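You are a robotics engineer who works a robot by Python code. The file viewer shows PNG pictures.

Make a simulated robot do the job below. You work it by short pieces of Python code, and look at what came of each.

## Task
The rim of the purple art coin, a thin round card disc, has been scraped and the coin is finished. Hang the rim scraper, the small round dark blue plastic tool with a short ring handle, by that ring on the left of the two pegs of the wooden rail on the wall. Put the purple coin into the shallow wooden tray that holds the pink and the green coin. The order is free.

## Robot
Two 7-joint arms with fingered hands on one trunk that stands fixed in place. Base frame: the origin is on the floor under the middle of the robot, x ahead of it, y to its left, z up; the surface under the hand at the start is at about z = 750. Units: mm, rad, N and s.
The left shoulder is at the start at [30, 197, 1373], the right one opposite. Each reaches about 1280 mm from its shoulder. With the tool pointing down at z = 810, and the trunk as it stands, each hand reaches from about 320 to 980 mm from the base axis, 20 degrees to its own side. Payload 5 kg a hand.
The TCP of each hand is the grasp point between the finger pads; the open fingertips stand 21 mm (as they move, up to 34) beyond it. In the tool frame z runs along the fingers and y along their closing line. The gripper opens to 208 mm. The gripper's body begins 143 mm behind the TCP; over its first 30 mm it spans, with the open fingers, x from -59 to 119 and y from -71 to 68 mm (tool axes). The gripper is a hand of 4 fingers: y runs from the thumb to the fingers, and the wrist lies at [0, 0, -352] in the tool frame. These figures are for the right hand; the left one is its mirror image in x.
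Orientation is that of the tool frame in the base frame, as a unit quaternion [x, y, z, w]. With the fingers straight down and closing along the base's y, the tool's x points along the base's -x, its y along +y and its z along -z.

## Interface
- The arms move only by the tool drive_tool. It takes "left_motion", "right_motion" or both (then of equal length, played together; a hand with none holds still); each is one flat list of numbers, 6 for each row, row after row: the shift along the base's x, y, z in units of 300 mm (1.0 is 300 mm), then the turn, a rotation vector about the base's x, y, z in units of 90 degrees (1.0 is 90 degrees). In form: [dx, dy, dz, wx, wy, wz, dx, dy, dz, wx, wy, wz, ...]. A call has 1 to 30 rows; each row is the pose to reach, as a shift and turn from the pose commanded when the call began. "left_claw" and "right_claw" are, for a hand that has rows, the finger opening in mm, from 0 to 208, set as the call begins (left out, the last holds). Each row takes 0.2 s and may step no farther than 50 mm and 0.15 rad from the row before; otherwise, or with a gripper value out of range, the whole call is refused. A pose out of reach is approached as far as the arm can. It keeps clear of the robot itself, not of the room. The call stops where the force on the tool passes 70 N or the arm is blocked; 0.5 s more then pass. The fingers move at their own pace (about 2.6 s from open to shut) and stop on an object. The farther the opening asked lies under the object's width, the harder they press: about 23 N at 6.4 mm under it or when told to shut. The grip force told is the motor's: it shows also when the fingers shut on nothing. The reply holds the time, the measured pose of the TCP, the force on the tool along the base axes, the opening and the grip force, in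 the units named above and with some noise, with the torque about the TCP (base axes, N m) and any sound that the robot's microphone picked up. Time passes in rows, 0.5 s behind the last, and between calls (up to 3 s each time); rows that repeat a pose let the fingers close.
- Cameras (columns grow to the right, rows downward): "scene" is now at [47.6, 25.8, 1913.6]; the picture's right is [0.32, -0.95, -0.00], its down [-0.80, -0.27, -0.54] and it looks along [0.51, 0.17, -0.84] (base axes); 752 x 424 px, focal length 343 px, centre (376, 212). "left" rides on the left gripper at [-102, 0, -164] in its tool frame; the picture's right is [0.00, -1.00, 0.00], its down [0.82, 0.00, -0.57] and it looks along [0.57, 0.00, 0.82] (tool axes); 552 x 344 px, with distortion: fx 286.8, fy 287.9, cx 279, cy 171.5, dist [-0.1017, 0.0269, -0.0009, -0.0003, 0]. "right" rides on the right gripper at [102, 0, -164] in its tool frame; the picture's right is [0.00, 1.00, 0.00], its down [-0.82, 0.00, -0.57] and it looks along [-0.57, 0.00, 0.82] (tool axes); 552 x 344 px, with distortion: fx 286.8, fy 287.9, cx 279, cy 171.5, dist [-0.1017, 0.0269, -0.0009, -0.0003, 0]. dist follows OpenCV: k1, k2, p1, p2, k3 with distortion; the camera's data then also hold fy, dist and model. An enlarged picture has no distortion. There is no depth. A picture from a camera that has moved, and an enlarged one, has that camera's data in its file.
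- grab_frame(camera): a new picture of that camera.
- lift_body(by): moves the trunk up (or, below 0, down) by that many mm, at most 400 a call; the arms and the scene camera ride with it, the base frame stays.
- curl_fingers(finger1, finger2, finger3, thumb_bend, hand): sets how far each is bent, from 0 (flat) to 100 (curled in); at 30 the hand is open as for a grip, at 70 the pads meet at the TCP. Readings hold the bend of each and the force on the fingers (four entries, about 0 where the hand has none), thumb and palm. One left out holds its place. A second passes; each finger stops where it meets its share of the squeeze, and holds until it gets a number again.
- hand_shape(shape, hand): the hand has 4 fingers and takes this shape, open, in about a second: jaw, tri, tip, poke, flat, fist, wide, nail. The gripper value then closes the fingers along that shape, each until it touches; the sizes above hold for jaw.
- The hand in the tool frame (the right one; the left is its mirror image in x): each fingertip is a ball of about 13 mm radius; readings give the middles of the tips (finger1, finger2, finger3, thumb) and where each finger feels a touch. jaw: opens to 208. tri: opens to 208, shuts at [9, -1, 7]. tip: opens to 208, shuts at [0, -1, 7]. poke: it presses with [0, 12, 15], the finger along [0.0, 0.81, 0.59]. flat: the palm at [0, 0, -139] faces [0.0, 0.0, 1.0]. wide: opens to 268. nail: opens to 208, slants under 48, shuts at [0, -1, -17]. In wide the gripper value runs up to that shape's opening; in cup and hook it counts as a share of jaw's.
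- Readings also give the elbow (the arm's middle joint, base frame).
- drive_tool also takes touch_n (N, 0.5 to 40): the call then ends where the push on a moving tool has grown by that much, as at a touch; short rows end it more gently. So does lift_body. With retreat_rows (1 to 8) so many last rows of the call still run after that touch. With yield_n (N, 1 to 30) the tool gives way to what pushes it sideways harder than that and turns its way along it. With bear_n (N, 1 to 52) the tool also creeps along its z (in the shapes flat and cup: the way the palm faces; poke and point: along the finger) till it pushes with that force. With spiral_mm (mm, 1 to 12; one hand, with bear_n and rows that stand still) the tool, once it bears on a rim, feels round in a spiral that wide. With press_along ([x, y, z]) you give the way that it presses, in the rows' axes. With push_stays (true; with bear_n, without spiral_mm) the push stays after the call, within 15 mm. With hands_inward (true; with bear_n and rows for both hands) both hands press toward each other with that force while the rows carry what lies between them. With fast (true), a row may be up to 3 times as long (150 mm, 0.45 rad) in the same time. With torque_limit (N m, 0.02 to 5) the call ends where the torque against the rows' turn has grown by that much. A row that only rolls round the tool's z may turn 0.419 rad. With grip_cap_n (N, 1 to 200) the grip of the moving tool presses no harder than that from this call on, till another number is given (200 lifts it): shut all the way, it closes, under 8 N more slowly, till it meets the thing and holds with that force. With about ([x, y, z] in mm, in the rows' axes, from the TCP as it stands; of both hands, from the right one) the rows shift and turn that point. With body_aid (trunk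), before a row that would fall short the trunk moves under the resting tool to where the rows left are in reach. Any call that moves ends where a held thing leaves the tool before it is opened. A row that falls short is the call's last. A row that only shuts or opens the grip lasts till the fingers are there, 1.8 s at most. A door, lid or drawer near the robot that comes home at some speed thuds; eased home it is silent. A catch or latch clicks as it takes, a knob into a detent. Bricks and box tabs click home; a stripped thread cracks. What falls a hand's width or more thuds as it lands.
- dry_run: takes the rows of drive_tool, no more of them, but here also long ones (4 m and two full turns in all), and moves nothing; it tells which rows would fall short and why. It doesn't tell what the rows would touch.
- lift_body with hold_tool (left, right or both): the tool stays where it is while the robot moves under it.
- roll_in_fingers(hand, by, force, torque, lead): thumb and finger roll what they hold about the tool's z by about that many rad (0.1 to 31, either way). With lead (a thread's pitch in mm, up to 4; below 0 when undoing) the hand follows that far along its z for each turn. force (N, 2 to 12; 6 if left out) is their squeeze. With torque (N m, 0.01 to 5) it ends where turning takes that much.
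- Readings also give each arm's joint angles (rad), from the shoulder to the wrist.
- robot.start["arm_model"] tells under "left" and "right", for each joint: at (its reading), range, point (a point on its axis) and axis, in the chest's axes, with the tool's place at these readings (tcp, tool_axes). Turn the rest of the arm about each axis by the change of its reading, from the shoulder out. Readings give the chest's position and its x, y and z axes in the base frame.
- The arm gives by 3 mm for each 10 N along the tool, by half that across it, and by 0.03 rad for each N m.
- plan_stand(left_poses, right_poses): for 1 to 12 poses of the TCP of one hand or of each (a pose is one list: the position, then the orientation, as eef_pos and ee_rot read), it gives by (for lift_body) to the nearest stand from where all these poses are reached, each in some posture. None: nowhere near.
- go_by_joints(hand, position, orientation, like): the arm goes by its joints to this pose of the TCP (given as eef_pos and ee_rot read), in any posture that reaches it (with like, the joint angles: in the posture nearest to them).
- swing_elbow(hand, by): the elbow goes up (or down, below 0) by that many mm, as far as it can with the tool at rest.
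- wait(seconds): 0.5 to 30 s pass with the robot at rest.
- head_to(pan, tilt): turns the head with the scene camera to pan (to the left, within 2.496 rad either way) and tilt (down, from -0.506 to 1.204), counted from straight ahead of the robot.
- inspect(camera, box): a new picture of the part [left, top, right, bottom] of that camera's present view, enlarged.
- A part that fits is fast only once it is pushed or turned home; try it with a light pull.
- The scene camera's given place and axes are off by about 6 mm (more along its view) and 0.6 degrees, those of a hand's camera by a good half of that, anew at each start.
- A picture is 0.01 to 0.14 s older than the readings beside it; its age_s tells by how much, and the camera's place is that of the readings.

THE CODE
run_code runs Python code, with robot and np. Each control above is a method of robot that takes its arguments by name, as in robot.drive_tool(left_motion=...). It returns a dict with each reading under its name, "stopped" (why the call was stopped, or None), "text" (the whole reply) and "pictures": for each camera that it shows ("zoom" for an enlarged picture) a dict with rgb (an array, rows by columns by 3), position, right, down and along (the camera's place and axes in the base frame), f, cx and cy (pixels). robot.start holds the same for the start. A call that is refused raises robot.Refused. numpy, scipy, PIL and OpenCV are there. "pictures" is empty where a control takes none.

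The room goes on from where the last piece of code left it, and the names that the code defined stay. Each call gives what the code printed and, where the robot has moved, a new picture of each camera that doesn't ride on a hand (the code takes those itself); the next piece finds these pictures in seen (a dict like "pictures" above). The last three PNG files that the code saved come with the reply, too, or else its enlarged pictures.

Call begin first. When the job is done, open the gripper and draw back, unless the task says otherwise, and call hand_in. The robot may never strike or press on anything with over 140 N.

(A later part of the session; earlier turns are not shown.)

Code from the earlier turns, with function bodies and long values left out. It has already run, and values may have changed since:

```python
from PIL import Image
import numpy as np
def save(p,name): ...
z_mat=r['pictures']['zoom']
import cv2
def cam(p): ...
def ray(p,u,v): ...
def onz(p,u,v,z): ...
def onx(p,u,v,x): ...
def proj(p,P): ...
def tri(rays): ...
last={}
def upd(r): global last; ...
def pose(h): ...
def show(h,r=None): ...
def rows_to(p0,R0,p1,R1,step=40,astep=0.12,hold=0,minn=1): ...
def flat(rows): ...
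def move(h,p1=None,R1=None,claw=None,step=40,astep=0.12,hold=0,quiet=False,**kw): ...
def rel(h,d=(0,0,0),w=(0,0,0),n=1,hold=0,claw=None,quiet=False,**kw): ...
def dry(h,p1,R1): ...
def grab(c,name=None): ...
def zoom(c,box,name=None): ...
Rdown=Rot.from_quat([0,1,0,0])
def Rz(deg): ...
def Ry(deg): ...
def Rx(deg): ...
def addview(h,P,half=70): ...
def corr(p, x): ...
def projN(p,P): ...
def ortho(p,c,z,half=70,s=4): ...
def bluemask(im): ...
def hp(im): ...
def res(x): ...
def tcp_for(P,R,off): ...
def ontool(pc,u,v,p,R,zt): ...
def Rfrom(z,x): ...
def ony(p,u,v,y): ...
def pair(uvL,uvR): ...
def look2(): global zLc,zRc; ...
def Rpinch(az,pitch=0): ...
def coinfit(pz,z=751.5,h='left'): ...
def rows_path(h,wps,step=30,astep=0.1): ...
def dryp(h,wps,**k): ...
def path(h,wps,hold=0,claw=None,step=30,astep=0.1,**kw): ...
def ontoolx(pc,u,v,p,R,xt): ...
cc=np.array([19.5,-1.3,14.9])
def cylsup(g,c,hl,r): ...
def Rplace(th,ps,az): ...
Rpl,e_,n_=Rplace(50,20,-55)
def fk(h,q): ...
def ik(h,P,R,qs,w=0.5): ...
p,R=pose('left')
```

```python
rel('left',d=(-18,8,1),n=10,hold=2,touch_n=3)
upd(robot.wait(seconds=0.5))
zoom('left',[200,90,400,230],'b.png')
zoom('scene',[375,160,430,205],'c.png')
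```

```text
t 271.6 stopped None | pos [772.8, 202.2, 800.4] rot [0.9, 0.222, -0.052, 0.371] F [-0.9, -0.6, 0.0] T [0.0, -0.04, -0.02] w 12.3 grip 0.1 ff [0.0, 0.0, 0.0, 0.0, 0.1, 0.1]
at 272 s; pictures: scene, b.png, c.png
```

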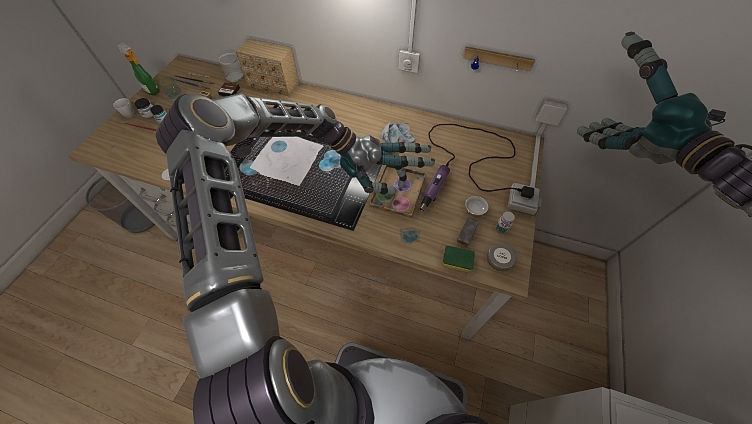

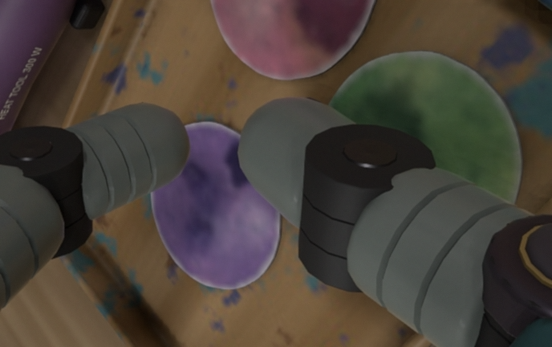

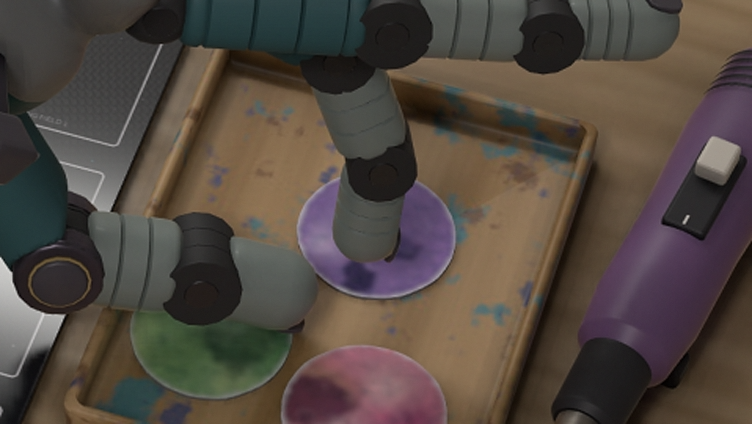

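```python
rel('left',d=(0,0,60),n=5)
rel('left',d=(-30,20,130),n=7)
r=upd(robot.lift_body(by=1370.3-last['chest position'][2]));print(last['chest position'])
dryp('left',[([700,493,1200],Rdown)],step=25,astep=0.09)
```

```text
t 273.6 stopped None | pos [771.1, 200.8, 860.4] rot [0.9, 0.223, -0.051, 0.37] F [-0.7, 0.2, 0.3] T [0.02, 0.0, -0.01] w 12.4 grip 0.1 ff [0.0, 0.0, 0.0, 0.1, 0.0, 0.0]
t 275.4 stopped None | pos [740.5, 220.9, 989.5] rot [0.9, 0.223, -0.052, 0.37] F [-0.5, -0.2, -0.3] T [0.03, 0.0, -0.02] w 12.4 grip 0.1 ff [0.0, 0.1, 0.0, 0.0, 0.0, 0.0]
[7.4, -0.8, 1368.8]
30 every row is in reach
left fingertips at the last pose, as now bent (base frame): [[737.0, 654.0, 1218.0], [699.0, 512.0, 1193.0], [663.0, 657.0, 1222.0], [699.0, 470.0, 1195.0]]
at 277 s; pictures: scene
```

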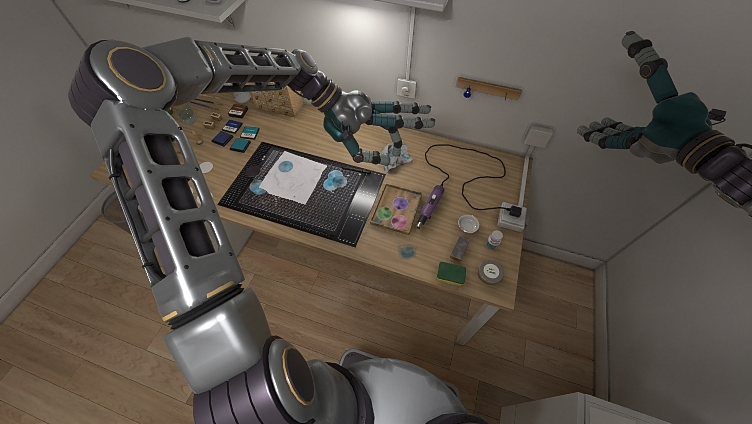

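```python
z_mat3=zoom('scene',[235,140,365,245],'a.png')
z_tray3=zoom('scene',[350,170,470,275],'b.png')
zoom('scene',[445,65,535,115],'c.png')
def ortho_s(p):
    return ortho(p,np.array([790,600,0]),757,half=260,s=1.5)[0] if False else None
g=np.arange(-230,230,0.75);g2=np.arange(-300,300,0.75)
X,Y=np.meshgrid(780-g,600-g2,indexing='ij')
o=[]
for pz in [z_mat,z_mat3]:
    uv=projN(corr(pz,np.zeros(6)),np.stack([X,Y,np.full_like(X,757.)],-1)).astype(np.float32)
    o.append(cv2.remap(np.asarray(pz['rgb']),uv[...,0],uv[...,1],cv2.INTER_LINEAR))
Image.fromarray(np.hstack(o)).save('a.png')
```

```text
at 277 s; pictures: b.png, c.png, a.png
```

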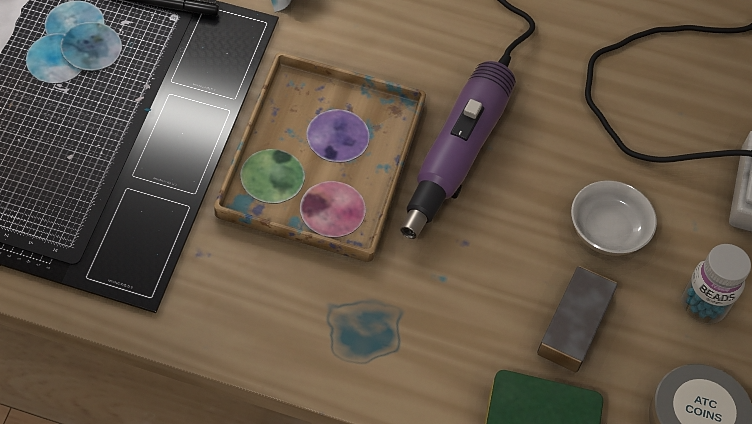

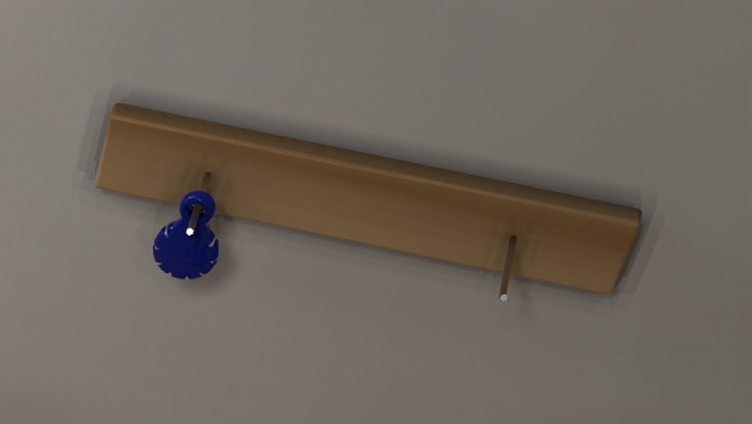

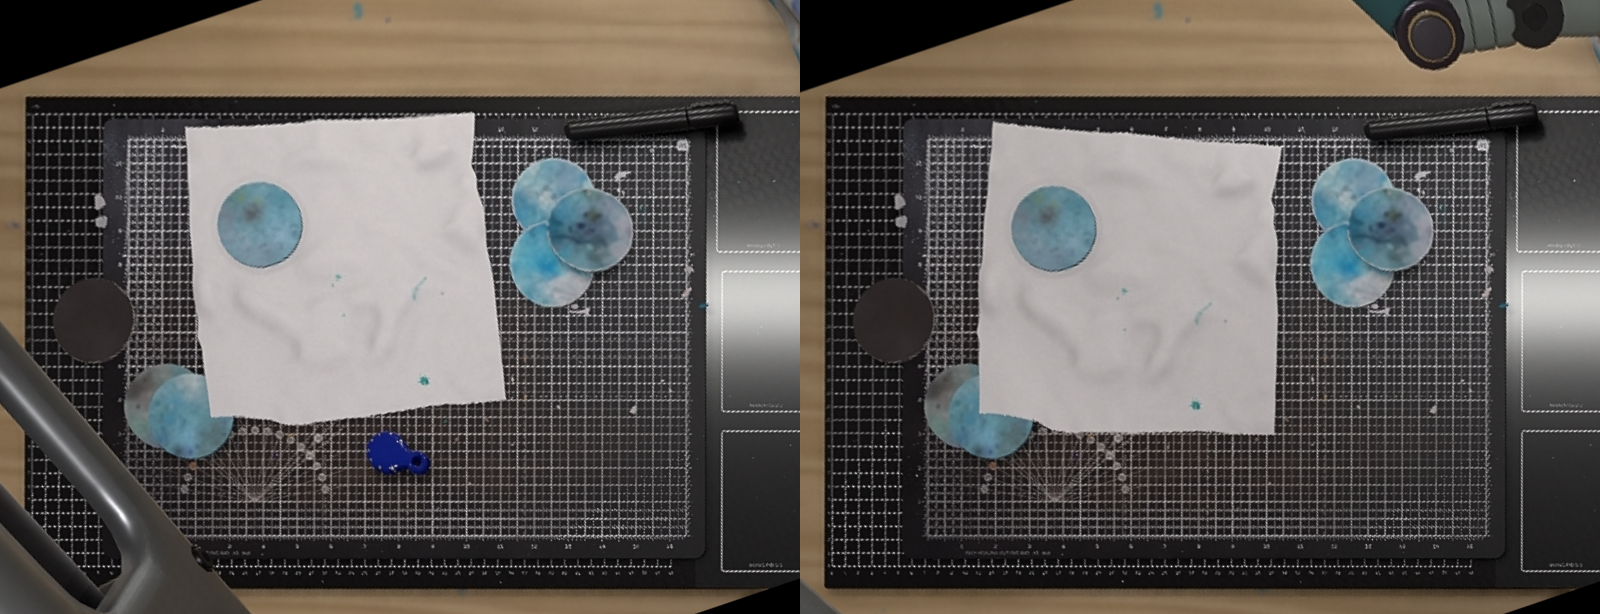

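```python
upd(robot.hand_shape(shape='jaw',hand='left'))
rel('left',d=(-70,130,50),n=8,hold=6,claw=208,grip_cap_n=200)
upd(robot.wait(seconds=3));show('left');show('right')
zoom('scene',[445,65,535,115],'a.png')
zoom('scene',[360,175,440,240],'b.png')
```

```text
t 281.7 stopped None | pos [671.7, 350.2, 1164.9] rot [0.9, 0.223, -0.053, 0.37] F [0.6, -0.5, 1.3] T [0.0, -0.01, 0.01] w 207.9 grip 0.0 ff [0.1, 0.1, 0.0, 0.0, 0.0, 0.1]
t 284.7 stopped None | pos [671.7, 350.2, 1164.9] rot [0.9, 0.223, -0.053, 0.37] F [0.2, -0.3, 0.2] T [0.0, -0.01, -0.01] w 207.9 grip 0.1 ff [0.1, 0.1, 0.0, 0.0, 0.0, 0.0]
t 284.7 stopped None | pos [916.6, -296.7, 1352.4] rot [0.694, -0.309, 0.334, -0.559] F [-0.2, 0.5, 0.0] T [0.01, 0.03, -0.01] w 207.8 grip 0.1 ff [0.0, 0.1, 0.0, 0.1, 0.0, 0.0]
at 285 s; pictures: scene, a.png, b.png
```

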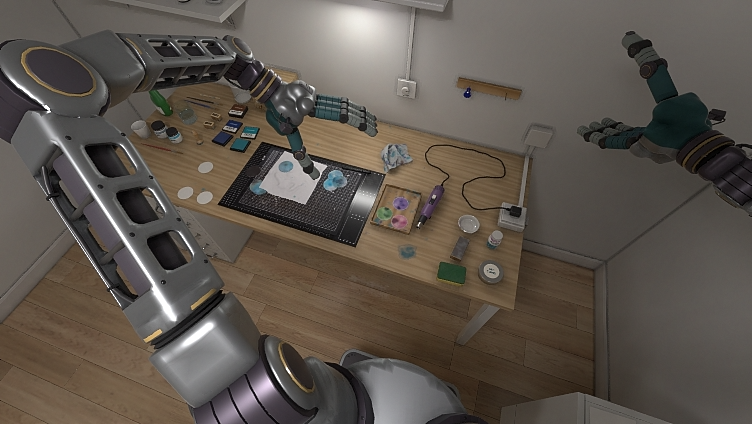

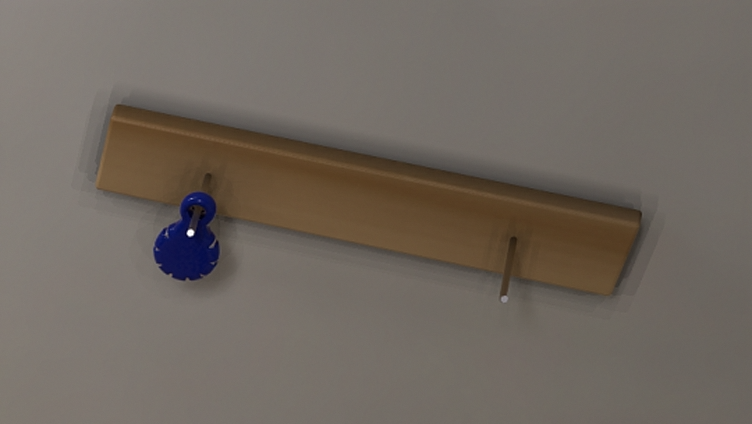

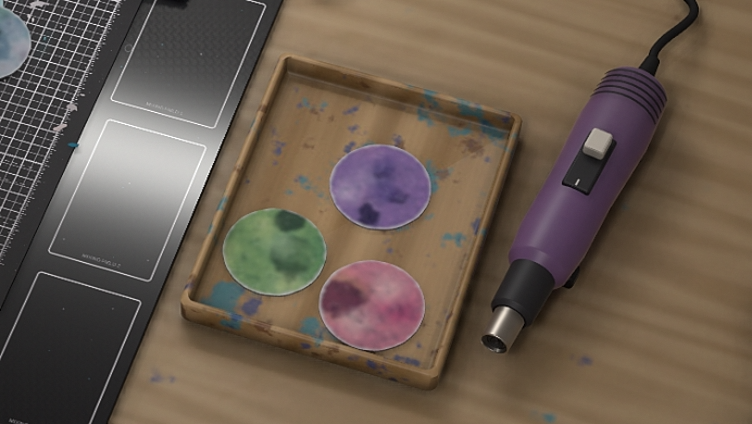

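Request:
hand_in()

```text
Handed in.
```

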